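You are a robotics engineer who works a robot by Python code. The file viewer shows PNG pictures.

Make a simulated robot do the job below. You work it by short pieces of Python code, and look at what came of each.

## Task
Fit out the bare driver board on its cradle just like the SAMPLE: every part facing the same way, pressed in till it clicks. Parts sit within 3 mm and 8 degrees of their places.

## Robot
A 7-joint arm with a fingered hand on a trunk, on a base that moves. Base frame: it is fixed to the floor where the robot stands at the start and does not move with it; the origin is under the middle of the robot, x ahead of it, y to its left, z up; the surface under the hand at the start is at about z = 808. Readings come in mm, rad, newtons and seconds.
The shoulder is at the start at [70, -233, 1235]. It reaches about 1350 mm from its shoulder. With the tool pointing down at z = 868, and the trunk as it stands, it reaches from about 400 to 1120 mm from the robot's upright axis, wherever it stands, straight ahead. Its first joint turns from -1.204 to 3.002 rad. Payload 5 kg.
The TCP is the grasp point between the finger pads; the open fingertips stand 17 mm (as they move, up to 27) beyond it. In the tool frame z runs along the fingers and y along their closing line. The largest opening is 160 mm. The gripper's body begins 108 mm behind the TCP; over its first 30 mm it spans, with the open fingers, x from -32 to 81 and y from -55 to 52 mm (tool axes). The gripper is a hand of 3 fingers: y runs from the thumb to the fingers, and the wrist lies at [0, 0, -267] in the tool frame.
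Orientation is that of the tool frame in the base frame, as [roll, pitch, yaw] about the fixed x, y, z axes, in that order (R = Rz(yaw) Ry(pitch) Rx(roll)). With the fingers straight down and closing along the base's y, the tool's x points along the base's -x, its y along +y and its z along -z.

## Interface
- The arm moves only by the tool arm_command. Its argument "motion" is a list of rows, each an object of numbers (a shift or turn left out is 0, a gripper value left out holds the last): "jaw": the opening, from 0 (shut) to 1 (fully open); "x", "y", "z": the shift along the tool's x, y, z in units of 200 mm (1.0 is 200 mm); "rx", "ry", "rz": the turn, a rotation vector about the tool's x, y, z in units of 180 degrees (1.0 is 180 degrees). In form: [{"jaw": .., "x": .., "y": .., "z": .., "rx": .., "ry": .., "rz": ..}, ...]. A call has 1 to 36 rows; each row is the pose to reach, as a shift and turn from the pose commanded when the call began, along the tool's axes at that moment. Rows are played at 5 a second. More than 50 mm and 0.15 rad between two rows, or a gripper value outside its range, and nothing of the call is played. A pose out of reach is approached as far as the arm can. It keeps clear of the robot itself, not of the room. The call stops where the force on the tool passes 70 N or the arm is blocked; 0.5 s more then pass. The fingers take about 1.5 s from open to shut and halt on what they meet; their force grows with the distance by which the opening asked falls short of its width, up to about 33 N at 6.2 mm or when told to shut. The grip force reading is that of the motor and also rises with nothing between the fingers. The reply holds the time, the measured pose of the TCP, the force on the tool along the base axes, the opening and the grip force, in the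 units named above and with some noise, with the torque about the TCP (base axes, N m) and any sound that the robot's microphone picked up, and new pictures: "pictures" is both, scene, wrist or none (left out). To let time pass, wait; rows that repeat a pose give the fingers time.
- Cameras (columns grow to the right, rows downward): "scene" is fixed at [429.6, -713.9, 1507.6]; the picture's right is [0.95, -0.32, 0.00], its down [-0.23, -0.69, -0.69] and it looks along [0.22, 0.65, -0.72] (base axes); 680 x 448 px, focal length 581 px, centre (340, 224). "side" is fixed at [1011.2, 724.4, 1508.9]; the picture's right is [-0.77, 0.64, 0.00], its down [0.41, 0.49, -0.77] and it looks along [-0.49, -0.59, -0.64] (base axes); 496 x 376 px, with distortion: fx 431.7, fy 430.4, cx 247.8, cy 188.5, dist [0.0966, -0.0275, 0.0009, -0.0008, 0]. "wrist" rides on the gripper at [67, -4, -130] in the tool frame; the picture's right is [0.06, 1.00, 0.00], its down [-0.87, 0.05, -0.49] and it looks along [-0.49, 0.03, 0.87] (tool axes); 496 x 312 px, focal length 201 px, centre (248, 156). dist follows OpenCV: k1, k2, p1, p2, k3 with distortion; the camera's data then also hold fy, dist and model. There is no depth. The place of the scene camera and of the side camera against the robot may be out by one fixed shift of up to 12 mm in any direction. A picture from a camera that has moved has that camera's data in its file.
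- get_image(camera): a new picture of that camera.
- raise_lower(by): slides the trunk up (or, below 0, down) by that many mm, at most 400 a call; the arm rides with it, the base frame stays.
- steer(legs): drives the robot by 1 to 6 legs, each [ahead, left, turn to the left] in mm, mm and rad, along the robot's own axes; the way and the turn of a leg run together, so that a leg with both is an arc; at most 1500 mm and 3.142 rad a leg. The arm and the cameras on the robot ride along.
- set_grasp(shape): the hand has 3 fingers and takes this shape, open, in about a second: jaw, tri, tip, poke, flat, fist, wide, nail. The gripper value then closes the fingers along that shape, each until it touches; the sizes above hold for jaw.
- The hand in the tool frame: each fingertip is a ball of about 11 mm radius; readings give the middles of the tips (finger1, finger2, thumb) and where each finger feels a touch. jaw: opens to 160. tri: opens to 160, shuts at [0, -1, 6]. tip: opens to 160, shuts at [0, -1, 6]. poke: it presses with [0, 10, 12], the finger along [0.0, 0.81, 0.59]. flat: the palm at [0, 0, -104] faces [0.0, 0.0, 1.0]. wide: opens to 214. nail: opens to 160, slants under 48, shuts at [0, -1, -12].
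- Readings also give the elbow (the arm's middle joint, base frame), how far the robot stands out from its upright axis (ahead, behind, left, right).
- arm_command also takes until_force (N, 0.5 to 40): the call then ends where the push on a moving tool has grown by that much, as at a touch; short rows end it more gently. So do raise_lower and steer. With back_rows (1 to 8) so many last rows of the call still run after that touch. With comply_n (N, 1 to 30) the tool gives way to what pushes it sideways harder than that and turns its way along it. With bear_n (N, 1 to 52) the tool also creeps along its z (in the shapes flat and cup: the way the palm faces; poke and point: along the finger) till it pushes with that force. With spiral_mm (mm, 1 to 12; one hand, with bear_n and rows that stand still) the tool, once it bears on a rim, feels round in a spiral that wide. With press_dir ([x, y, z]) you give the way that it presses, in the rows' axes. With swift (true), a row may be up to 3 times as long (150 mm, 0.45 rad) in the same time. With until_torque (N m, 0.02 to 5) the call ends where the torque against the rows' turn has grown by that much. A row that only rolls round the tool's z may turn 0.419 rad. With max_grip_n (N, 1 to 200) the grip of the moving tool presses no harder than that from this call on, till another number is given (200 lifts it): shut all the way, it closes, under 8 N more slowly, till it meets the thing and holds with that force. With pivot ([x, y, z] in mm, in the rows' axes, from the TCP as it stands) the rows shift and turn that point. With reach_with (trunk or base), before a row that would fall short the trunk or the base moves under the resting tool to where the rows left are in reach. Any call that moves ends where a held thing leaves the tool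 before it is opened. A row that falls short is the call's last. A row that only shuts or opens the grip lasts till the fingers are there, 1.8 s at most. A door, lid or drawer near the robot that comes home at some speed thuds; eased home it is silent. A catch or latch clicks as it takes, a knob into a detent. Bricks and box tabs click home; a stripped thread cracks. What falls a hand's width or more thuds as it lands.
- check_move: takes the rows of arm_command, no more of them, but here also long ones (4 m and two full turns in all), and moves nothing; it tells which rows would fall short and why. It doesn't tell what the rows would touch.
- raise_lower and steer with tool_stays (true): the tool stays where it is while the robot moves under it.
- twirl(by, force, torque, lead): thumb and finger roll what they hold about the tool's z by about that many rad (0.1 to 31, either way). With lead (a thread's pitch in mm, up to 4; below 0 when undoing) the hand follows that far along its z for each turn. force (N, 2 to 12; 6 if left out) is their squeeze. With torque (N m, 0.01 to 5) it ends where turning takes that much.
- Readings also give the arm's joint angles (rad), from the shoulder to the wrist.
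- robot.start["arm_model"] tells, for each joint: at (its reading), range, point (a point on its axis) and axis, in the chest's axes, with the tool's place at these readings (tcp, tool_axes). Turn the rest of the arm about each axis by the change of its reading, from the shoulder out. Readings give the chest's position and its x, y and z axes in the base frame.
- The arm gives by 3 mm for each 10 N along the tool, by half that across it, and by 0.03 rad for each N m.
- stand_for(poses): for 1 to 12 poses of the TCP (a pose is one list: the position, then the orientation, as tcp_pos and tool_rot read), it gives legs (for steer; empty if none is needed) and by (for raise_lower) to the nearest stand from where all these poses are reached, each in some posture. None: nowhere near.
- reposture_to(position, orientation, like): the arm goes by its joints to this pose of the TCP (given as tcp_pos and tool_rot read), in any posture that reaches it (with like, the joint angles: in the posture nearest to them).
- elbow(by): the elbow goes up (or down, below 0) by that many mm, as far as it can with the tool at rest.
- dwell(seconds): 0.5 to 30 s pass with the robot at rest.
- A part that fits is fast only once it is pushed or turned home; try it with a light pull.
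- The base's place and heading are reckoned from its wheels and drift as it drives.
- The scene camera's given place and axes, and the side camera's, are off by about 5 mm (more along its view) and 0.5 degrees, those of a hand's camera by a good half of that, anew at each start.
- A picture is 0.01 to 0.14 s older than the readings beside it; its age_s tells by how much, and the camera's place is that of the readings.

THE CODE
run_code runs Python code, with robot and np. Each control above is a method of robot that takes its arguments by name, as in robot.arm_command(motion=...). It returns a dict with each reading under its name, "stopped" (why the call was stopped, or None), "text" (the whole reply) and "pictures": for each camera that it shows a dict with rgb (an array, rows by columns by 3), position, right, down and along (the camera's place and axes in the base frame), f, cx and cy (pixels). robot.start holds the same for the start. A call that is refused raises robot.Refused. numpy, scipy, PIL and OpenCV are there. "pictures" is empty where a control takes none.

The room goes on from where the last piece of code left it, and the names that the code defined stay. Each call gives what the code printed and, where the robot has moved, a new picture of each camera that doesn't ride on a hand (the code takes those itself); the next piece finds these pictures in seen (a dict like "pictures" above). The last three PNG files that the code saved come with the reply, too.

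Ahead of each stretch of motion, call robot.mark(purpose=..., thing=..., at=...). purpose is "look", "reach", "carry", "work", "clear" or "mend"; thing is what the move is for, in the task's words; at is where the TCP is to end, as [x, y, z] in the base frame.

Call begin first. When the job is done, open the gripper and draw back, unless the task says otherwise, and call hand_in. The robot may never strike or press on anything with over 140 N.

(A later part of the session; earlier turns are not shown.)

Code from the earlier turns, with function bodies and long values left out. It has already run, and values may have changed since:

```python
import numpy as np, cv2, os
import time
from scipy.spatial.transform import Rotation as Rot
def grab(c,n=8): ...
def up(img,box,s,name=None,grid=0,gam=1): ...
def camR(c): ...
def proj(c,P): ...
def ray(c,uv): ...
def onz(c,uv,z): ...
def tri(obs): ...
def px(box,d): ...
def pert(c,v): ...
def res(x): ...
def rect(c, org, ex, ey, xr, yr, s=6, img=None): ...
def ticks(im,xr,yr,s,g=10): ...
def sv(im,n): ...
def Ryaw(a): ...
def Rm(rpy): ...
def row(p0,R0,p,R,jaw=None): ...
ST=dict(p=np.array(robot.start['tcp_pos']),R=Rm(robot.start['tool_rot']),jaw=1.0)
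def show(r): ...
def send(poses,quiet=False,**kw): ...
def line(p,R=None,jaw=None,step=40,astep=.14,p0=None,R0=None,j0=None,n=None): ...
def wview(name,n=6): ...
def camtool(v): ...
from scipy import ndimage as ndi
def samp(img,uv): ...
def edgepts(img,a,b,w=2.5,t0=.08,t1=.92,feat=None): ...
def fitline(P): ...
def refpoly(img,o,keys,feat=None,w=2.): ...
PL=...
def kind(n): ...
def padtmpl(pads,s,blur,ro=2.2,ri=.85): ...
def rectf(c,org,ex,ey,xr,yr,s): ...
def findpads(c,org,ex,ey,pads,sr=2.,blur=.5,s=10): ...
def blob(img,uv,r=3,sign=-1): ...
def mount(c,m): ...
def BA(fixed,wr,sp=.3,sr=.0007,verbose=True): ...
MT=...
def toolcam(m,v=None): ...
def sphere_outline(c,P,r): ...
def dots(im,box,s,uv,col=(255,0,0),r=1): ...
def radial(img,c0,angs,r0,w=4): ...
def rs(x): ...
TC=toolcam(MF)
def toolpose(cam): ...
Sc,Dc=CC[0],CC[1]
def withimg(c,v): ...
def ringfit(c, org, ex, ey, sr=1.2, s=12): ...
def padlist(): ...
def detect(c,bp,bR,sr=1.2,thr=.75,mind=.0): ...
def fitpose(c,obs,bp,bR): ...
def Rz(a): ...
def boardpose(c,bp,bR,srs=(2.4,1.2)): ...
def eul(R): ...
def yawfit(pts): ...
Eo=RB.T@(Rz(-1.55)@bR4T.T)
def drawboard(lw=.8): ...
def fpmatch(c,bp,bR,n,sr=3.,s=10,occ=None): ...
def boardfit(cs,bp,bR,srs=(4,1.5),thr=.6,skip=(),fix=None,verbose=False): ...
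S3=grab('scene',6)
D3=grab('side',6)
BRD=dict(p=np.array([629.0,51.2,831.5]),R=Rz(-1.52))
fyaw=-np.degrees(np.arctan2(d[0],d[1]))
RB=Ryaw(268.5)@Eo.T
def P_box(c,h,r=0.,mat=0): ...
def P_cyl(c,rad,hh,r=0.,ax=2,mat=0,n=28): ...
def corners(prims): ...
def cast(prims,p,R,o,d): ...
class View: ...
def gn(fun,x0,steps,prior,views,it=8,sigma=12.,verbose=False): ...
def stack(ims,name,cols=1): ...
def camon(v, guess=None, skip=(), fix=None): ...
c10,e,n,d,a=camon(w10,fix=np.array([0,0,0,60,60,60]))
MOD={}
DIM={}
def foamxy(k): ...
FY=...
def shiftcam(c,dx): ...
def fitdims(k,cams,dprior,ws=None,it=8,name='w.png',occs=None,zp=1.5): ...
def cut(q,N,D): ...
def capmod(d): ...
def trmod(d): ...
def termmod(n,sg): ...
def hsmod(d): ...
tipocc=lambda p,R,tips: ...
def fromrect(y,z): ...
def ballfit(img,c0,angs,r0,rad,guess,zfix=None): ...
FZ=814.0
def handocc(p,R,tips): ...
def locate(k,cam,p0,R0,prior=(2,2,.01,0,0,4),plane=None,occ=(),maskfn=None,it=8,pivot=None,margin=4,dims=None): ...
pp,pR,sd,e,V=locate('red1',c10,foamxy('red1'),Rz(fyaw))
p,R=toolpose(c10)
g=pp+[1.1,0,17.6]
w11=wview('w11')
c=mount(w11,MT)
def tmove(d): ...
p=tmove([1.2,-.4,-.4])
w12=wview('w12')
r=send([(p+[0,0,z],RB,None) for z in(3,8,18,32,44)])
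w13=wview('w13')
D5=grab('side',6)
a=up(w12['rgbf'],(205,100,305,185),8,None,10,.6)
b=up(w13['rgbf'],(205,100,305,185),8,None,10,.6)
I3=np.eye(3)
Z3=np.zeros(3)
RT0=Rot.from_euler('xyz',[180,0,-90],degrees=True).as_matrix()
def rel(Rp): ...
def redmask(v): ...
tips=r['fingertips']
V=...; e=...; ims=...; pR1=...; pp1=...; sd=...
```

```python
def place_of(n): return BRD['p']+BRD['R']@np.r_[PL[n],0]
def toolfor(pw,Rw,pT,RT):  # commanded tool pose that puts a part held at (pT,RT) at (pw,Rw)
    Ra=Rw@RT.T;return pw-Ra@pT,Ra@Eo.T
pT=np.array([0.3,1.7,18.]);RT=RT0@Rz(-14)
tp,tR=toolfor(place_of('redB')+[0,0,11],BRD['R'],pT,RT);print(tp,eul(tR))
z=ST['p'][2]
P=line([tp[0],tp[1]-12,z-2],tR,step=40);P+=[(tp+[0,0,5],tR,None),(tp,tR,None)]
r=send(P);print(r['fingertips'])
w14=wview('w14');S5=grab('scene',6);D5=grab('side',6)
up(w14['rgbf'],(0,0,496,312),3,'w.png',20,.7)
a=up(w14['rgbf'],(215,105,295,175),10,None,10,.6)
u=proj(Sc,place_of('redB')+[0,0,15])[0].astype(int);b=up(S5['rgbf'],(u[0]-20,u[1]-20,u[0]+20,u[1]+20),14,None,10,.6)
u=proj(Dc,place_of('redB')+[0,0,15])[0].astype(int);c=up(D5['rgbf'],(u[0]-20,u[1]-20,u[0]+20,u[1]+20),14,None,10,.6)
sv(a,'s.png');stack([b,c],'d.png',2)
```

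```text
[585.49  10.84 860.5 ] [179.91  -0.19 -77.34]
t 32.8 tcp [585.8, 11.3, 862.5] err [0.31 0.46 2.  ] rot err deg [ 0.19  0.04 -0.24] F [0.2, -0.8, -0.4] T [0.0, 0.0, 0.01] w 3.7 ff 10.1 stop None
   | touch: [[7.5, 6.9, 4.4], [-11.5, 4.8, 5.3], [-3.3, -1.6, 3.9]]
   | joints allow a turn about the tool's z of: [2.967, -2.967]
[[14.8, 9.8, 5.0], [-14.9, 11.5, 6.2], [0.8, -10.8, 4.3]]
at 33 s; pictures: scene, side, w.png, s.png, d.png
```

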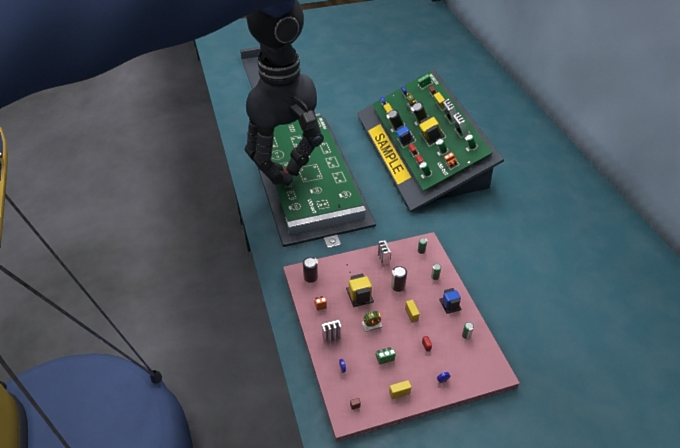

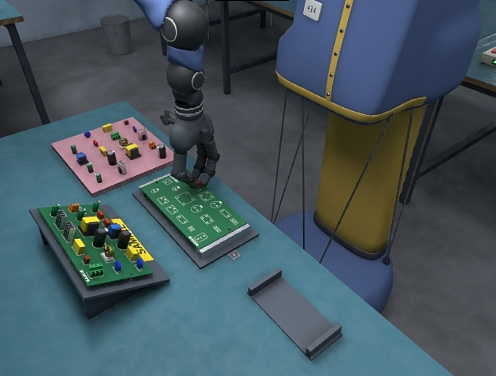

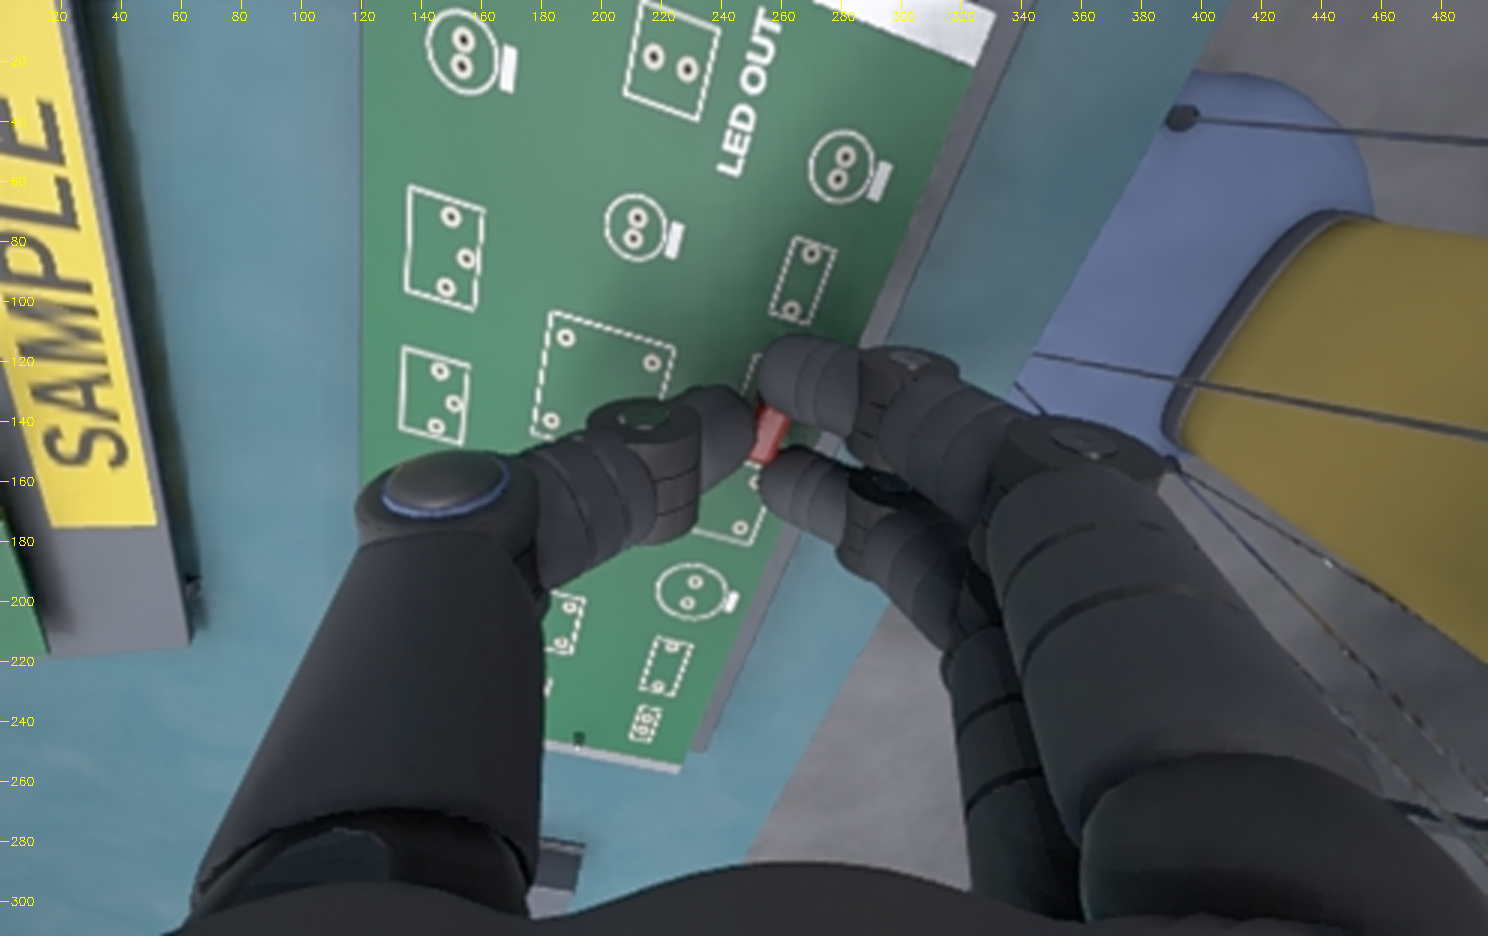

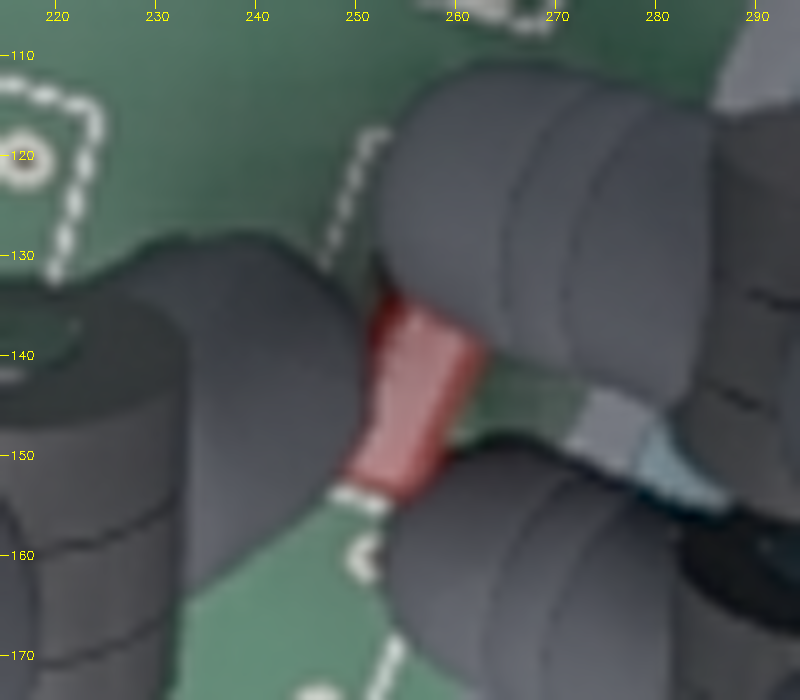

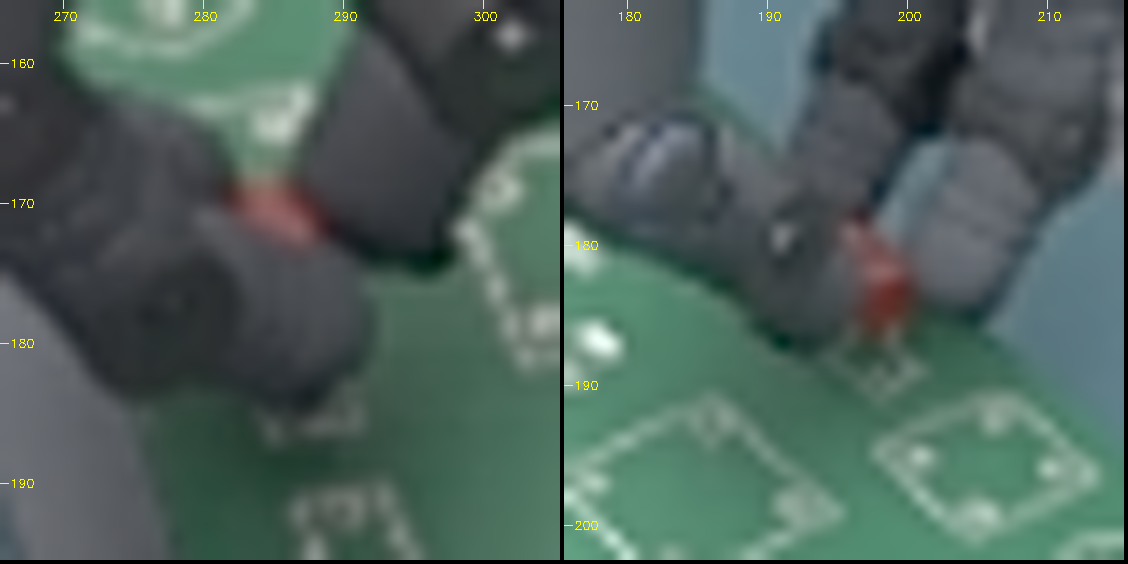

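```python
src2=r'''
def castcaps(caps,o,d):
    n=len(d);T=np.full(n,np.inf);M=np.full(n,-1);Nn=np.zeros((n,3))
    for i,(a,b,r) in caps:
        ba=b-a;oa=o-a;L2=ba@ba;bd=d@ba;bo=ba@oa;do=d@oa
        A=L2-bd*bd;B=L2*do-bo*bd;C=L2*(oa@oa)-bo*bo-r*r*L2;h=B*B-A*C
        t=(-B-np.sqrt(np.abs(h)))/np.maximum(A,1e-9);y=bo+t*bd;t=np.where((h>0)&(y>0)&(y<L2),t,np.inf)
        for c in(a,b):
            v=c-o;bb=d@v;hh=bb*bb-v@v+r*r;t=np.minimum(t,np.where(hh>0,bb-np.sqrt(np.abs(hh)),np.inf))
        k=t<T;X=o+t[k,None]*d[k];s=np.clip((X-a)@ba/L2,0,1);T[k]=t[k];M[k]=i;Nn[k]=(X-a-s[:,None]*ba)/r
    return T,M,Nn
class View2(View):
    def setcaps(s,caps):
        key=np.concatenate([np.r_[a,b,r] for _,(a,b,r) in caps]).tobytes() if caps else b''
        if getattr(s,'key',None)==key:return
        s.key=key;s.To,s.Mo,s.No=castcaps(caps,s.cam['position'],s.d)
    def basis(s,prims,p,R):
        key=(p.tobytes(),R.tobytes(),id(prims))
        if getattr(s,'pkey',None)!=key:s.pkey=key;s.pc=cast(prims,p,R,s.cam['position'],s.d);s.keep=prims
        T,M,N=s.pc;oc=s.To<T;M=np.where(oc,-2,M);cols=[s.bg*(M==-1)[:,None]]
        reg=[1e-4]*s.bg.shape[1]
        s.sil=(M>=0).reshape(s.h,s.ss,s.wd,s.ss).mean((1,3));s.M=M;s.Nn=N
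        for m in sorted(set(q['mat'] for q in prims)):
            k=(M==m).astype(np.float32)[:,None]
            cols.append(k*np.c_[np.ones(len(k),np.float32),N,N[:,2]**2,N[:,0]**2,s.x,s.y].astype(np.float32));reg+=[1e-4]+[.03]*3+[.1]*2+[.3]*2
        for m in range(3):
            k=(oc&(s.Mo==m)).astype(np.float32)[:,None];cols.append(k*np.c_[np.ones(len(k)),s.No].astype(np.float32));reg+=[1e-3]+[.1]*3
        B=s.down(np.hstack(cols));nb=B[...,:1]
        sh=(ndi.gaussian_filter(s.sil,2.5)*nb[...,0])[...,None];reg+=[.3]
        return np.concatenate([B,sh],-1).reshape(s.h*s.wd,-1),np.array(reg)
FR=[10.4,10.4,11.5]
def handcaps(p,R,tips,rr=None):
    o=[];rr=FR if rr is None else rr
    for i,t in enumerate(tips):
        t=np.array(t,float);d=np.array([0,19,-18.]) if i<2 else np.array([0,-13,-28.]);d2=d+(np.array([0,15,-38.]) if i<2 else np.array([0,-26,-26.]))
        o+=[(i,(p+R@t,p+R@(t+d),rr[i])),(i,(p+R@(t+d),p+R@(t+d2),rr[i]+1.3))]
    return o
def inhand(k,cams,tp,tR,pT,RT,tips,prior=(2,2,.7,4,4,8),pivot=None,plane=None,it=10,margin=5,tprior=1.,rprior=0.,ws=None,dims=None,maskfn=None):
    pr=MOD[kind(k)](DIM[kind(k)] if dims is None else dims);pv=np.zeros(3) if pivot is None else np.array(pivot,float);tips=np.array(tips,float)
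    V=[View2(c,tp+(pT+corners(pr)@RT.T)@tR.T,margin=margin if c['f']<300 else 3,plane=plane,w=1 if ws is None else ws[i],maskfn=maskfn) for i,c in enumerate(cams)]
    def pose(x):
        R=RT@Rot.from_rotvec(np.radians(x[3:6])).as_matrix();return pT+RT@(x[:3]+pv)-R@pv,R
    def tipsof(x):return tips+np.c_[x[6:12].reshape(3,2),np.zeros(3)]
    def fun(x):
        p,R=pose(x);caps=handcaps(tp,tR,tipsof(x),np.array(FR)+x[[12,12,13]]);out=[]
        for v in V:v.setcaps(caps);out.append(v.resid(pr,tp+tR@p,tR@R))
        return np.concatenate(out)
    x,sd,e=gn(fun,np.zeros(14),[.2,.2,.25,1.5,1.5,1.5]+[.2]*8,list(prior)+[tprior]*6+[rprior]*2,V,it=it)
    p,R=pose(x);return dict(p=p,R=R,sd=sd[:6],e=e,V=V,tips=tipsof(x),dr=x[12:],pw=tp+tR@p,Rw=tR@R)
'''
open('fitlib2.py','w').write(src2);exec(src2)
def alignfixed(c,skip=()):
    bp,bR,e,n=boardfit([c],BRD['p'],BRD['R'],srs=(3,1.5),fix=np.array([.02,.02,.02,200,200,200]),skip=skip,thr=.75)
    print('align',bp-BRD['p'],eul(bR),e,n);return shiftcam(c,BRD['p']-bp)
Sb=alignfixed(withimg(Sc,grab('scene',1)) if False else withimg(Sc,S3));Db=alignfixed(withimg(Dc,D3))
c14,e,n,d,a=camon(w14);print(e,n,d,a);tp14,tR14=toolpose(c14);print(tp14,eul(tR14))
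t=time.time()
H=inhand('red1',[c14,withimg(Db,D5),withimg(Sb,S5)],tp14,tR14,np.array([.3,1.7,18]),RT0@Rz(-14),r['fingertips'],pivot=(0,0,13),plane=(BRD['p'],BRD['R']),rprior=.3)
def report(H,n):
    print('in tool',H['p'],rel(H['R']),'sd',H['sd'],'e',round(H['e'],1),'| on board',BRD['R'].T@(H['pw']-place_of(n)),np.degrees(Rot.from_matrix(BRD['R'].T@H['Rw']).as_rotvec()))
report(H,'redB');print(H['tips'],H['dr'],time.time()-t)
stack([v.pic() for v in H['V']],'s.png')
H1=inhand('red1',[c14],tp14,tR14,np.array([.3,1.7,18]),RT0@Rz(-14),H['tips'],pivot=(0,0,13),plane=(BRD['p'],BRD['R']),rprior=.3);report(H1,'redB')
```

```text
align [ 1.34  4.26 -3.22] [-0.02  0.03 -1.53] 0.07494651208375991 14
align [ 0.02 -0.66  0.52] [-0.01  0.   -1.52] 0.07584678173462647 17
0.10072955689135392 8 [-1.01 -0.98 -0.27] [-0.03  0.13 -0.07]
[585.39  11.69 860.49] [179.81  -0.05 -77.74]
in tool [-0.03  2.28 18.68] [ -1.96   0.41 -15.29] sd [0.09 0.17 0.25 1.17 0.97 0.61] e 3.5 | on board [-0.82  1.   10.32] [-2.08  0.35 -1.51]
[[ 15.76   9.16   5.  ]
 [-15.36  11.35   6.2 ]
 [  0.11 -11.72   4.3 ]] [ 0.06 -0.02] 2.9421374797821045
in tool [-0.57  1.38 18.47] [  1.97  -3.12 -16.48] sd [0.1  0.21 0.36 1.69 1.09 0.68] e 3.4 | on board [-0.08  1.74 10.52] [ 2.22 -2.68 -2.71]
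at 33 s; pictures: s.png
```

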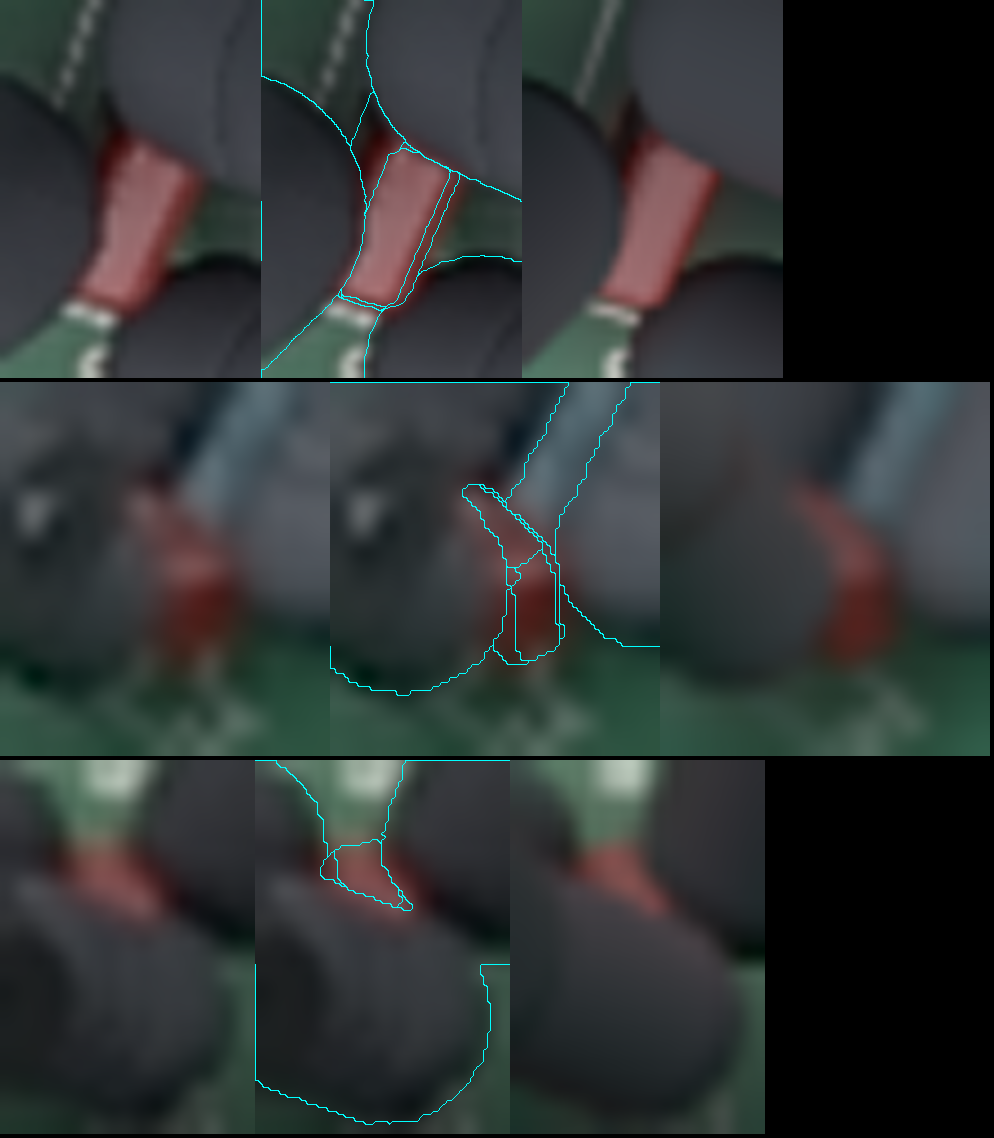

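```python
def adjust(dxy,dyaw,centre,tilt=None):
    # turn the commanded pose about a world point (given in the measured frame, relative to the TCP) and shift it
    Q=Rz(dyaw) if tilt is None else Rot.from_rotvec(np.radians(BRD['R']@np.r_[tilt,dyaw])).as_matrix()
    return ST['p']+centre-Q@centre+BRD['R']@np.r_[dxy,0],Q@ST['R']
robot.mark(purpose='work',thing='red film capacitor',at=[585,10,850])
p,Rr=adjust([.5,-1.3],2,H['pw']-tp14)
r=send([(p+[0,0,-z],Rr,None) for z in(1,2.5,4,5.5,7,8.5,10,11)],until_force=3);print(r['fingertips'])
w15=wview('w15');S5=grab('scene',4);D5=grab('side',4)
c15,e,n,d,a=camon(w15);print(e,n,d,a);tp15,tR15=toolpose(c15);print(tp15,eul(tR15))
H2=inhand('red1',[c15,withimg(Db,D5),withimg(Sb,S5)],tp15,tR15,H['p'],H['R'],H['tips'],prior=(2,2,2,4,4,8),pivot=(0,0,13),plane=(BRD['p'],BRD['R']));report(H2,'redB')
stack([v.pic() for v in H2['V']],'s.png')
```

```text
t 34.1 tcp [587.8, 10.1, 858.8] err [1.86 0.49 9.3 ] rot err deg [ 0.28  0.13 -0.24] F [-0.3, -0.5, -0.3] T [0.01, 0.0, -0.04] w 4.4 ff 10.2 stop stopped in row 4: the force on the tool changed by as much as was asked; the commanded pose now lies on the row's line, as far along as the tool got
   | touch: [[7.0, 6.6, 5.5], [-10.7, 4.6, 4.8], [-2.4, -2.1, 3.8]]
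   | joints allow a turn about the tool's z of: [3.142, -2.967]
   | stopped in row 4: the force on the tool changed by as much as was asked; the commanded pose now lies on the row's line, as far along as the tool got
[[14.8, 9.8, 5.0], [-14.9, 11.5, 6.2], [-0.3, -10.8, 2.3]]
0.10735090709840286 8 [ 0.   -0.41 -1.11] [-0.02  0.11 -0.07]
[586.91  10.   857.22] [179.75   0.12 -75.71]
in tool [-1.05  1.89 19.23] [  0.32  -2.7  -18.12] sd [0.11 0.17 0.28 1.63 1.39 0.75] e 3.4 | on board [0.82 0.41 6.5 ] [ 0.73 -2.34 -2.32]
at 34 s; pictures: scene, side, s.png
```

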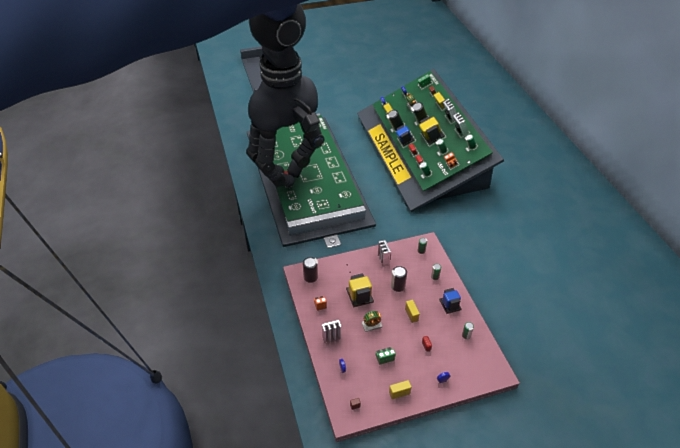

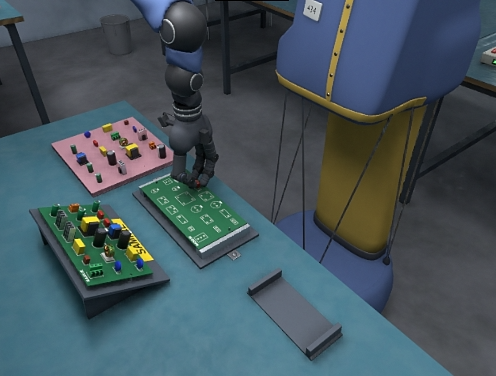

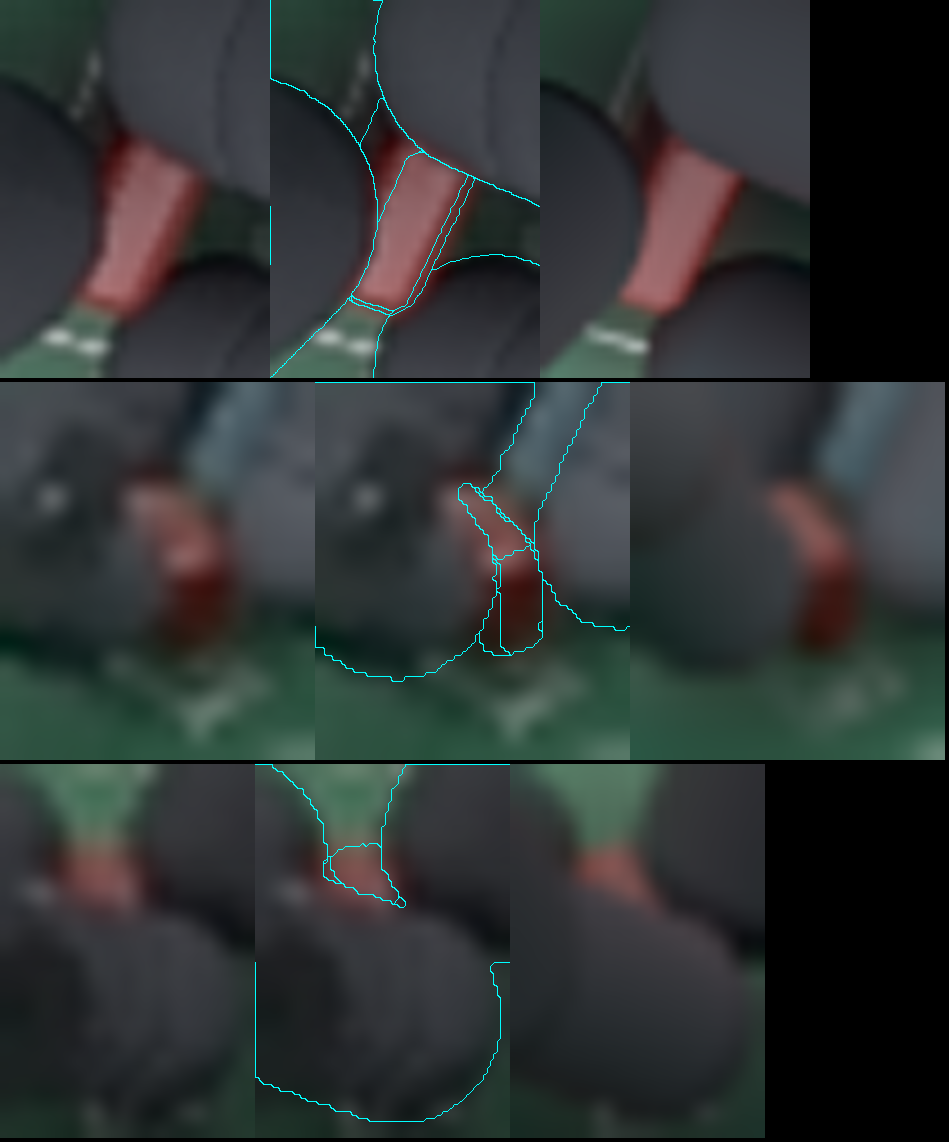

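```python
ST['p']=tp15.copy()
p,Rr=adjust([-1.2,-.4],2,H2['pw']-tp15)
r=send([(ST['p']+[0,0,.8],ST['R'],None),(p+[0,0,.8],Rr,None)]+[(p+[0,0,-z],Rr,None) for z in(0,1,2,3,4,5,6,7)],until_force=4);print(r['fingertips'])
def look_in(k,n,H,prior=(2,2,2,4,4,8),pivot=None,N=4,pic=True,base=None,fixed=True,skip=()):
    w=wview('last',N);cs=[]
    c,e,nn,d,a=camon(w,skip=tuple(DONE)+tuple(skip));tp,tR=toolpose(c);print('cam',round(e,2),nn,d,a,'tool',tp,eul(tR))
    if fixed:cs=[withimg(Db,grab('side',N)),withimg(Sb,grab('scene',N))]
    b=base or H
    G=inhand(k,[c]+cs,tp,tR,b['p'],b['R'],H['tips'],prior=prior,pivot=pivot,plane=(BRD['p'],BRD['R']));report(G,n);G['tp']=tp;G['tR']=tR;G['c']=c;G['cs']=cs
    if pic:stack([v.pic() for v in G['V']],'s.png')
    return G
DONE=[]
base=dict(p=np.array([-.3,2,18.4]),R=RT0@Rz(-17))
H3=look_in('red1','redB',H2,pivot=(0,0,13),base=base,prior=(2,2,1,3,3,8))
```

```text
t 36.5 tcp [585.4, 9.7, 851.8] err [-0.32 -0.01  1.58] rot err deg [ 0.14 -0.02 -0.23] F [1.6, -0.3, 0.7] T [0.02, 0.02, 0.02] w 4.4 ff 9.8 stop None
   | touch: [[6.7, 7.0, 5.2], [-10.9, 4.2, 5.5], [-3.1, -3.8, 3.5]]
   | joints allow a turn about the tool's z of: [3.142, -2.967]
   | heard: snap
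[[14.8, 9.8, 5.0], [-15.4, 11.2, 4.1], [0.7, -10.8, 3.7]]
cam 0.09 8 [ 0.44 -0.28 -0.18] [-0.08  0.12  0.  ] tool [586.12   9.61 850.48] [179.89   0.14 -73.62]
in tool [-1.38  3.22 17.96] [  3.48   4.88 -19.34] sd [0.1  0.18 0.29 1.57 1.28 0.63] e 3.5 | on board [-1.29 -0.16  1.03] [ 2.76  5.48 -1.46]
at 36 s; pictures: scene, side, s.png
```

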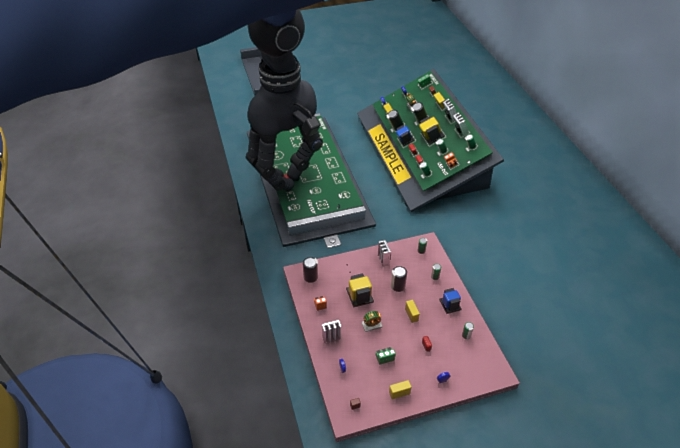

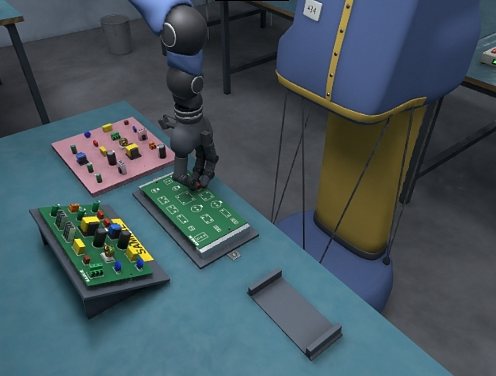

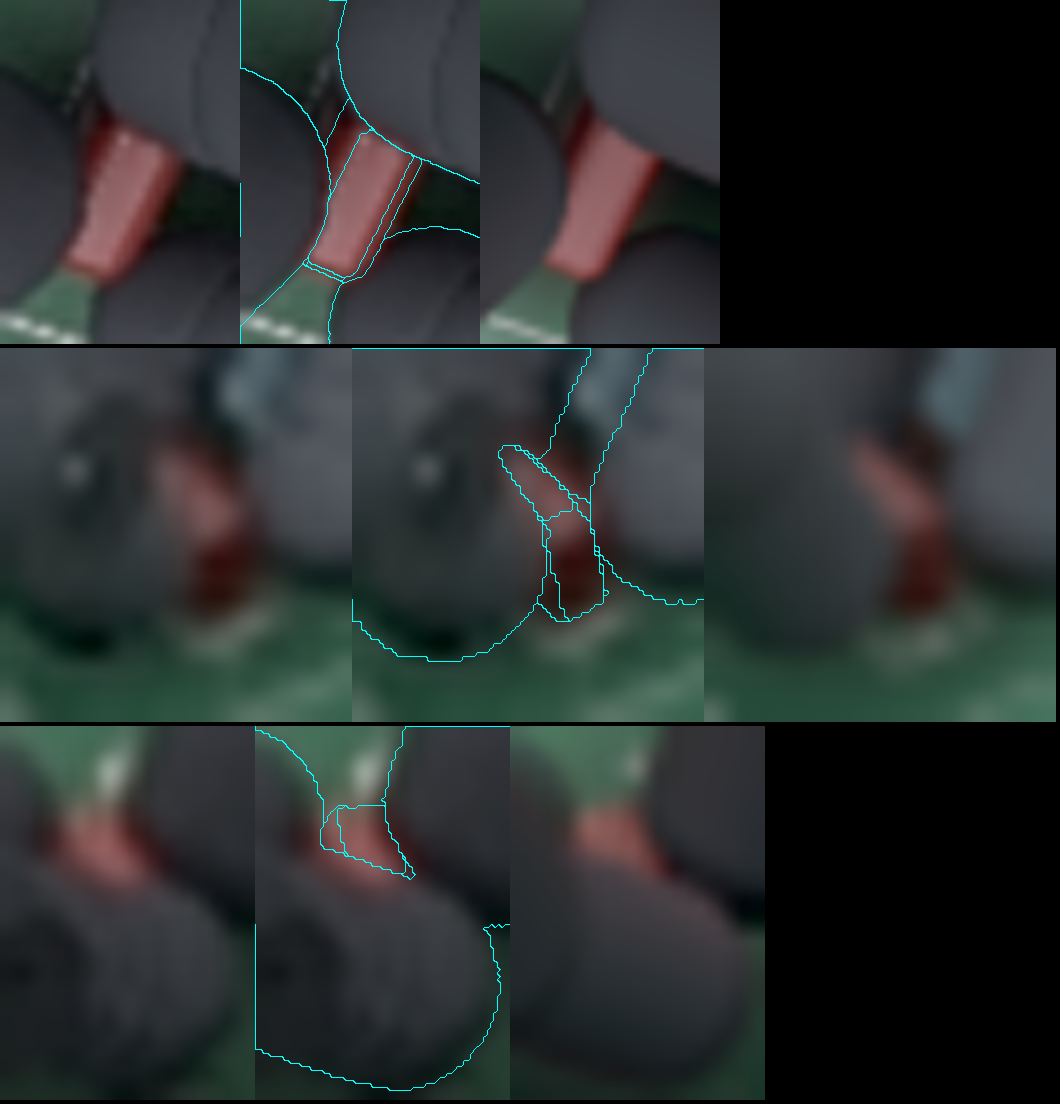

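```python
p=ST['p'].copy()
r=send([(p+[0,0,-z],ST['R'],None) for z in(.6,1.2,1.8)],until_force=5);print(r['fingertips'])
robot.mark(purpose='clear',thing='red film capacitor',at=[586,10,875])
w=wview('last',3);c,e,nn,d,a=camon(w);tp,tR=toolpose(c);print(tp,d,a);ST['p']=tp
p=ST['p'].copy()
r=send([(p+[0,0,.7],ST['R'],10/160),(p+[0,0,1.5],ST['R'],16/160),(p+[0,0,8],ST['R'],18/160),(p+[0,0,22],ST['R'],18/160)]);print(r['fingertips'])
DONE=['redB']
w=wview('w16',4);c,e,nn,d,a=camon(w,skip=DONE);tp,tR=toolpose(c);print(tp,d,a)
cs=[c,withimg(Db,grab('side',4)),withimg(Sb,grab('scene',4))]
G=inhand('red1',cs,tp,tR,tR.T@(place_of('redB')-tp),tR.T@BRD['R'],r['fingertips'],prior=(2,2,2,5,5,5),pivot=(0,0,7),plane=(BRD['p'],BRD['R']));report(G,'redB')
stack([v.pic() for v in G['V']],'s.png')
```

```text
t 37.8 tcp [585.9, 10.0, 851.6] err [0.18 0.29 3.18] rot err deg [ 0.11  0.09 -0.23] F [0.4, -1.4, 1.8] T [0.02, 0.05, 0.0] w 4.0 ff 9.7 stop stopped in row 3: the force on the tool changed by as much as was asked; the commanded pose now lies on the row's line, as far along as the tool got
   | touch: [[7.5, 7.2, 4.8], [-11.1, 4.1, 5.3], [-3.4, -2.0, 3.7]]
   | joints allow a turn about the tool's z of: [3.142, -2.967]
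   | stopped in row 3: the force on the tool changed by as much as was asked; the commanded pose now lies on the row's line, as far along as the tool got
[[14.7, 9.0, 5.1], [-15.2, 11.6, 4.6], [0.7, -10.8, 3.7]]
[586.49   9.74 850.22] [-0.39 -0.03 -0.78] [-0.    0.02  0.03]
t 39.7 tcp [587.8, 10.4, 873.3] err [1.31 0.66 1.08] rot err deg [ 0.14 -0.02 -0.23] F [0.7, -0.8, -0.1] T [0.01, 0.01, 0.0] w 17.9 ff 0.1 stop None
   | joints allow a turn about the tool's z of: [3.142, -2.967]
[[15.9, 19.6, 6.6], [-15.1, 18.4, 5.9], [-0.5, -21.2, 5.1]]
[586.85   9.49 872.38] [-1.56 -0.7  -1.14] [-0.07  0.18  0.01]
in tool [-1.57  2.49 40.51] [  1.41   0.32 -18.24] sd [0.06 0.08 0.16 0.67 0.58 0.41] e 4.2 | on board [0.01 0.13 0.38] [ 1.37  0.7  -0.35]
at 40 s; pictures: scene, side, s.png
```

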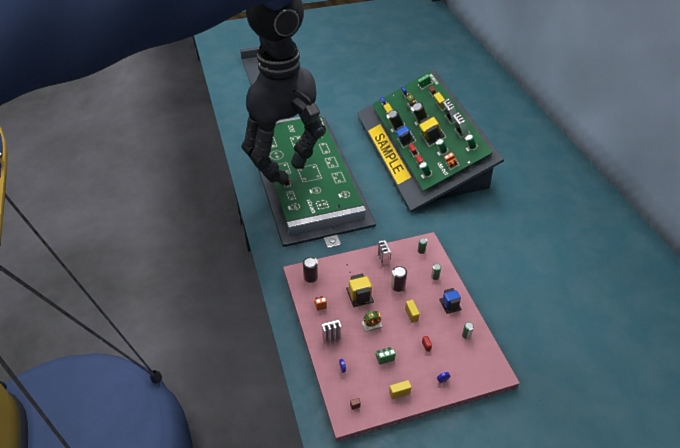

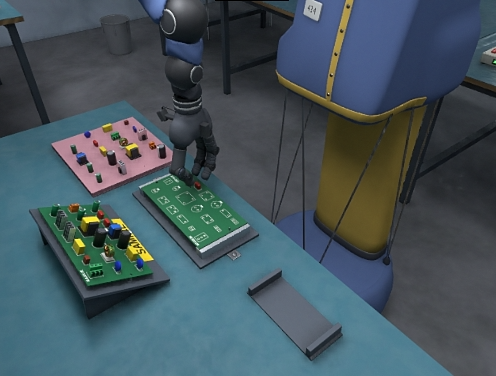

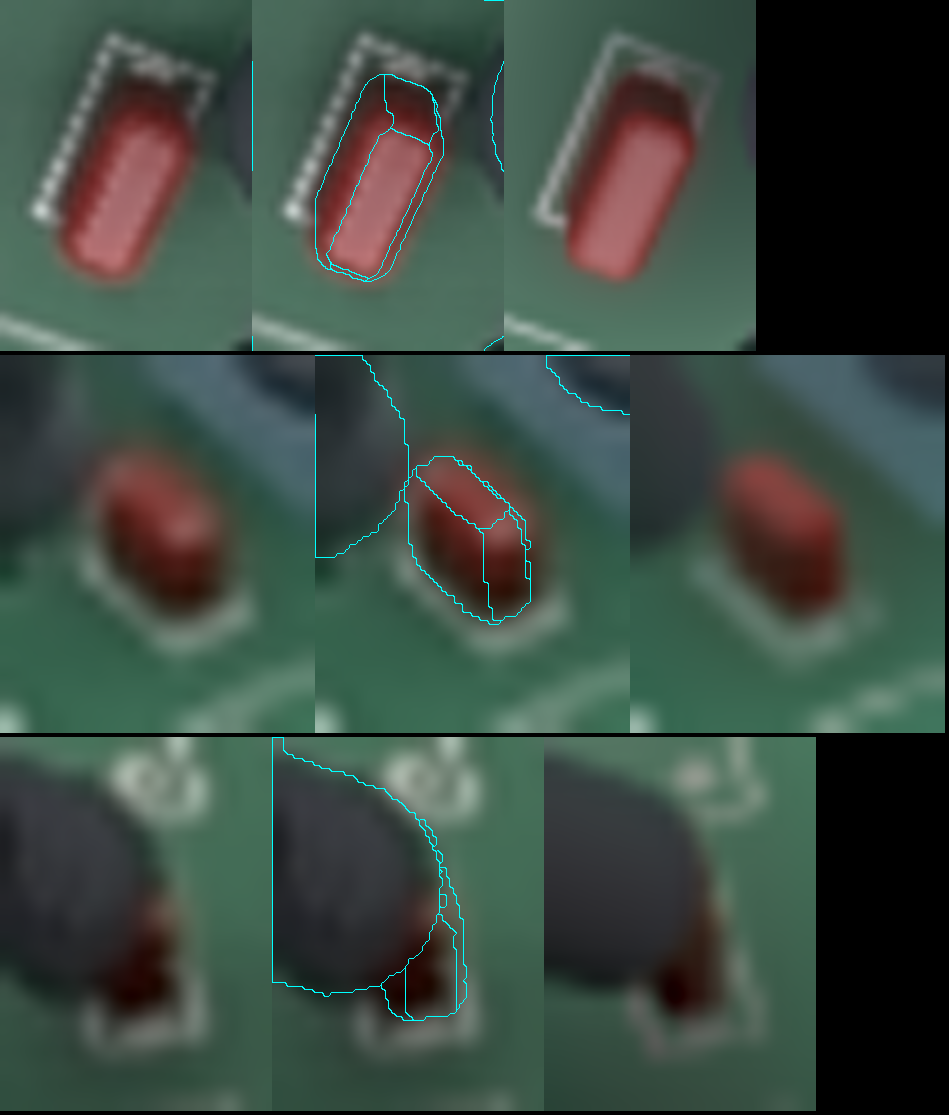

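```python
DONE=['redB'];GONE=['red1']
def handpts(w):
    P=[];Rr=[]
    for x,r0,sg,d1,d2 in((15,10.9,1,(18.5,-19),(15,-39)),(-15,10.9,1,(18.5,-19),(15,-39)),(0,11.8,-1,(12,-29),(26,-27))):
        t=np.array([x,sg*(r0+w/2),6 if x else 5.]);a=t+[0,sg*d1[0],d1[1]];b=a+[0,sg*d2[0],d2[1]]
        for s in np.linspace(0,1,8):P.append(t+(a-t)*s);Rr.append(r0+1.2*s)
        for s in np.linspace(0,1,8):P.append(a+(b-a)*s);Rr.append(r0+1.2+1.8*s)
        P.append(t+[0,sg*4,11.5 if not x else 9.5]);Rr.append(2)
    return np.array(P),np.array(Rr)
def partdist(kd,Q):
    d=DIM[kd]
    if kd in('gcap','bcap'):
        a=np.hypot(Q[:,0],Q[:,1])-d[0]-.3;b=Q[:,2]-d[1];return np.hypot(np.maximum(a,0),np.maximum(b,0))+np.minimum(np.maximum(a,b),0)
    out=np.inf
    for q in MOD[kd](d):
        e=np.abs(Q-q['c'])-q['h'];out=np.minimum(out,np.linalg.norm(np.maximum(e,0),axis=1)+np.minimum(e.max(1),0))
    return out
def contactw(kd,RT,hz):
    # opening and the part's y in the tool frame when all three tips touch; hz = height of the TCP over the part's seat
    ys=np.arange(60,0,-.05);o=[]
    for x,r,z,sg in((15,10.9,6,1),(-15,10.9,6,1),(0,11.8,5,-1)):
        Q=(np.c_[x+0*ys,sg*ys,z-hz+0*ys])@RT;dd=partdist(kd,Q)-r;i=np.nonzero(dd<0)[0];o.append(ys[i[0]] if len(i) else 0)
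    f=(o[0]+o[1])/2;w=f+o[2]-22.7;return w,10.9+w/2-f,o
def RTa(a): return Rot.from_euler('z',-a,degrees=True).as_matrix()@RT0   # part in board orientation seen from a tool turned by a about its z
def Rtool(a,yaw=-1.52): return Rz(yaw)@RTa(a).T
HZ=dict(red=18.9,fuse=18.7,disc=18.7,orange=18.9,gterm=18.9,ybox=19.5,gcap=23,blueT=22,toroid=22.5,yelT=28,hs=32,bcap=32)
AL=dict(red=[0,180],fuse=[0,180],disc=[0,180],ybox=[0,180],toroid=[0,180],blueT=[0,180,90,-90],yelT=[0,180,90,-90],hs=[0,180],orange=[90,-90,0],gterm=[90,-90,0],gcap=list(range(-150,181,30)),bcap=list(range(-150,181,30)))
def clear(kd,a,at,Rw,others,extra=8,hz=None,jit=(0,)):
    hz=hz or HZ[kd];w,yo,_=contactw(kd,RTa(a),hz);P,Rr=handpts(max(w,3)+extra);res={}
    for j in jit:
        Rt=Rz(j)@Rw@RTa(a).T;W=at+(P-[0,yo,hz])@Rt.T
        for n,(k2,p2,R2) in others.items():
            if np.linalg.norm((p2-at)[:2])>110:continue
            res[n]=min(res.get(n,99),(partdist(k2,(W-p2)@R2)-Rr).min())
    return res
for kd in AL:print(kd,[(a,)+tuple(np.round(contactw(kd,RTa(a),HZ[kd])[:2],1).tolist()) for a in AL[kd][:4]])
BO={n:(kind(n),place_of(n),BRD['R']) for n in PL};FO={k:(kind(k),foamxy(k),Rz(fyaw+FY[k])) for k in FY}
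print('BOARD')
for n in PL:
    kd=kind(n);o={m:v for m,v in BO.items() if m!=n}
    print(n,{a:{m:round(float(v)) for m,v in clear(kd,a,place_of(n),BRD['R'],o).items() if v<3} for a in AL[kd] if a%90==0})
print('FOAM (a = grip on the part as it would be placed)')
for k in FY:
    kd=kind(k);o={m:v for m,v in FO.items() if m!=k and m not in GONE}
    print(k,{a:{m:round(float(v)) for m,v in clear(kd,a,FO[k][1],FO[k][2],o).items() if v<3} for a in AL[kd] if a%90==0})
```

```text
red [(0, 5.7, 1.0), (180, 5.7, 1.0)]
fuse [(0, 2.3, 2.6), (180, 2.3, 2.6)]
disc [(0, 3.6, 0.9), (180, 3.6, 0.9)]
ybox [(0, 10.4, 0.1), (180, 10.4, 0.1)]
toroid [(0, 10.9, 0.4), (180, 10.9, 0.4)]
blueT [(0, 18.5, 1.3), (180, 18.5, 1.3), (90, 20.4, 1.9), (-90, 20.4, 1.9)]
yelT [(0, 28.7, 0.4), (180, 28.7, 0.4), (90, 32.5, 0.8), (-90, 32.5, 0.8)]
hs [(0, 10.6, 4.2), (180, 11.6, -3.4)]
orange [(90, 11.9, 1.4), (-90, 11.8, 1.9), (0, 11.5, 1.5)]
gterm [(90, 14.2, 0.7), (-90, 14.2, 0.1), (0, 18.7, 1.5)]
gcap [(-150, 4.4, 4.3), (-120, 4.4, 4.3), (-90, 4.4, 4.3), (-60, 4.4, 4.3)]
bcap [(-150, 15.8, 3.0), (-120, 15.8, 3.0), (-90, 15.8, 3.0), (-60, 15.8, 3.0)]
BOARD
gcapA {-90: {'redA': -9}, 0: {'redA': -1, 'orange': 2}, 90: {'redA': 2}, 180: {'redA': -1}}
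redA {0: {'gcapB': 0}, 180: {'gcapB': 1, 'yelT': 2}}
redB {0: {'yelT': -8}, 180: {'gcapB': 2, 'yelT': -13}}
blueT {0: {'yelT': -5, 'bcapB': 2}, 180: {'yelT': -13, 'bcapB': -12}, 90: {'redB': -9, 'bcapA': -8}, -90: {'redB': 1, 'bcapA': -16, 'yelT': 3}}
bcapA {-90: {'blueT': 0, 'yboxA': -5}, 0: {'bcapB': -2}, 90: {'blueT': -8, 'yboxA': 2}, 180: {'bcapB': -8, 'toroid': 1}}
yboxA {0: {'toroid': -2}, 180: {'toroid': -9, 'discB': 1}}
discA {0: {'yboxA': 1}, 180: {'yboxA': 1, 'discB': 2}}
orange {90: {'gcapB': -3}, -90: {'gcapB': -10}, 0: {'gcapA': -5, 'gcapC': 1}}
gcapB {-90: {'orange': 2, 'yelT': -11}, 0: {'hsA': 3}, 90: {'orange': -6, 'yelT': -5}, 180: {'gcapC': 2, 'hsA': 0}}
yelT {0: {'redB': 2, 'blueT': -9, 'hsB': -4}, 180: {'redB': 2, 'blueT': 1, 'hsA': -9, 'hsB': -9}, 90: {'gcapB': -6, 'bcapB': -7}, -90: {'gcapB': 0, 'bcapB': -12}}
bcapB {-90: {'yelT': -4, 'toroid': -7}, 0: {'blueT': 0, 'bcapA': -8, 'yboxB': 3}, 90: {'yelT': -9, 'toroid': 1}, 180: {'bcapA': -2, 'hsB': 1}}
toroid {0: {'bcapA': -9, 'yboxA': 0}, 180: {'yboxB': 2}}
discB {0: {'yboxA': 1, 'discA': 2, 'gterm': -2}, 180: {'gterm': -1}}
gcapC {-90: {'hsA': -9}, 0: {'gcapB': 2}, 90: {'hsA': -6}, 180: {'orange': 2}}
hsA {0: {'yelT': -5}, 180: {}}
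hsB {0: {'yelT': -5, 'bcapB': 0}, 180: {'yelT': -2}}
yboxB {0: {'bcapB': -15, 'toroid': -4}, 180: {'bcapB': -6}}
fuse {0: {'toroid': -5, 'yboxB': 2, 'gterm': 3}, 180: {'toroid': -1, 'yboxB': 2}}
gterm {90: {'fuse': -5}, -90: {'fuse': 0}, 0: {'toroid': 2, 'discB': -2}}
FOAM (a = grip on the part as it would be placed)
bcap1 {-90: {}, 0: {}, 90: {}, 180: {}}
red1 {0: {}, 180: {'hs2': 2}}
hs2 {0: {}, 180: {}}
gcap1 {-90: {}, 0: {}, 90: {}, 180: {}}
orange {90: {'bcap1': -2, 'hs1': 1}, -90: {'bcap1': -2}, 0: {'yelT': -3}}
yelT {0: {'bcap2': 0}, 180: {'bcap2': -2}, 90: {'toroid': 0}, -90: {'toroid': -2}}
bcap2 {-90: {'hs2': 0}, 0: {}, 90: {'hs2': 1}, 180: {}}
gcap2 {-90: {}, 0: {}, 90: {}, 180: {}}
hs1 {0: {}, 180: {}}
toroid {0: {'yelT': -3}, 180: {'yelT': -5}}
ybox2 {0: {'toroid': 2}, 180: {}}
blueT {0: {}, 180: {}, 90: {'gcap3': 3}, -90: {'gcap2': 3}}
disc1 {0: {}, 180: {}}
gterm {90: {'toroid': -2}, -90: {}, 0: {}}
red2 {0: {}, 180: {}}
gcap3 {-90: {}, 0: {}, 90: {}, 180: {}}
fuse {0: {}, 180: {}}
ybox1 {0: {}, 180: {}}
disc2 {0: {}, 180: {}}
at 40 s; pictures: none, as the robot has not moved
```

```python
import random
OPT={};t=time.time()
HZS=dict(red=[18.9],fuse=[18.7],disc=[18.7],orange=[18.9],gterm=[18.9],ybox=[19.5,21],gcap=[21,24,26.5],blueT=[21,24],toroid=[22,24.5],yelT=[26,30],hs=[29,34],bcap=[28,33,37])
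AL2=dict(red=[0],fuse=[0],disc=[0],ybox=[0],toroid=[0],blueT=[0,90,-90],yelT=[0,90,-90],hs=[0],orange=[90],gterm=[-90],gcap=list(range(-135,136,15)),bcap=list(range(-135,136,15)))
SYM=('red','fuse','disc','ybox','toroid','blueT','yelT')
JIT=dict(red=(-12,0,12),fuse=(-12,0,12),disc=(-12,0,12),orange=(-8,0,8),gcap=(-8,0,8))
wrap=lambda a:(a+180)%360-180
CB={};CF={}
for n in PL:
    kd=kind(n)
    for a in AL2[kd]:
        for hz in HZS[kd]:CB[n,a,hz]=clear(kd,a,place_of(n),BRD['R'],{m:v for m,v in BO.items() if m!=n},extra=7,hz=hz,jit=JIT.get(kd,(0,)))
for k in FY:
    kd=kind(k)
    if k in GONE:continue
    for a in AL2[kd]:
        for fy in([FY[k],FY[k]+180] if kd in SYM else [FY[k]]):
            al=wrap(a-fy);al=180 if al==-180 else al
            if (kd!='hs' and not -135<=al<=135):continue
            for hz in HZS[kd]:CF[k,a,hz,al]=clear(kd,a,FO[k][1],Rz(fyaw+fy),{m:v for m,v in FO.items() if m!=k and m not in GONE},extra=8,hz=hz)
print(time.time()-t)
def evalplan(plan,done,gone):
    done=set(done);gone=set(gone);tot=0;out=[];prev=0
    for k,n in plan:
        best=None
        for (kk,a,hz,al),cf in OPT[k]:
            c1=min([v for m,v in cf if m not in gone]+[6]);c2=min([v for m,v in CBL[n,a,hz] if m in done]+[6])
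            cost=np.exp(-c1/1.2)*10+np.exp(-c2/1.2)*10+HZS[kind(k)].index(hz)*.25+(abs(a)+abs(al))/900
            if best is None or cost<best[0]:best=(cost,k,n,a,al,hz,round(float(c1),1),round(float(c2),1))
        tot+=best[0];out.append(best);done.add(n);gone.add(k)
    return tot,out
OPT={k:[(key,[(m,v) for m,v in c.items() if v<6]) for key,c in CF.items() if key[0]==k] for k in FY};CBL={key:[(m,v) for m,v in c.items() if v<6] for key,c in CB.items()}
plan=[('red2','redA'),('disc1','discB'),('disc2','discA'),('gterm','gterm'),('fuse','fuse'),('ybox1','yboxB'),('ybox2','yboxA'),('blueT','blueT'),('hs1','hsB'),('hs2','hsA'),('yelT','yelT'),('toroid','toroid'),('bcap1','bcapB'),('bcap2','bcapA'),('orange','orange'),('gcap1','gcapA'),('gcap2','gcapB'),('gcap3','gcapC')]
random.seed(1);cur,out=evalplan(plan,DONE,GONE);best=(cur,plan,out)
for it in range(9000):
    q=list(plan);i,j=random.sample(range(len(q)),2)
    if kind(q[i][0])==kind(q[j][0]) and random.random()<.6:q[i],q[j]=(q[j][0],q[i][1]),(q[i][0],q[j][1])
    else:q.insert(j,q.pop(i))
    c,o=evalplan(q,DONE,GONE)
    if c<cur or random.random()<np.exp((cur-c)/(3*(1-it/9000)**2+.01)):
        plan,cur=q,c
        if c<best[0]:best=(c,q,o)
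print(best[0],time.time()-t)
for o in best[2]:print(o[1:])
```

```text
1.0869324207305908
43.76838240569815 7.694485187530518
('disc1', 'discB', 0, 0, 18.7, 6.0, 6.0)
('hs1', 'hsB', 0, 90, 29, 6.0, 6.0)
('disc2', 'discA', 0, -90, 18.7, 6.0, 6.0)
('blueT', 'blueT', 0, 0, 21, 6.0, 6.0)
('gcap1', 'gcapC', -135, 45, 21, 6.0, 6.0)
('hs2', 'hsA', 0, 180, 29, 6.0, 6.0)
('ybox1', 'yboxA', 0, -90, 19.5, 6.0, 6.0)
('red2', 'redA', 0, 0, 18.9, 6.0, -0.6)
('yelT', 'yelT', -90, 90, 30, 1.1, 6.0)
('fuse', 'fuse', 0, -90, 18.7, 6.0, 6.0)
('ybox2', 'yboxB', 0, 0, 21, 3.0, 6.0)
('bcap1', 'bcapB', 45, -135, 28, 6.0, 3.3)
('toroid', 'toroid', 0, -90, 24.5, 6.0, 2.1)
('orange', 'orange', 90, -90, 18.9, 6.0, 6.0)
('gcap3', 'gcapA', -30, -120, 26.5, 6.0, 4.1)
('gterm', 'gterm', -90, -90, 18.9, 6.0, 0.1)
('bcap2', 'bcapA', -15, -15, 37, 6.0, 3.2)
('gcap2', 'gcapB', 0, 0, 26.5, 6.0, 1.2)
at 40 s; pictures: none, as the robot has not moved
```

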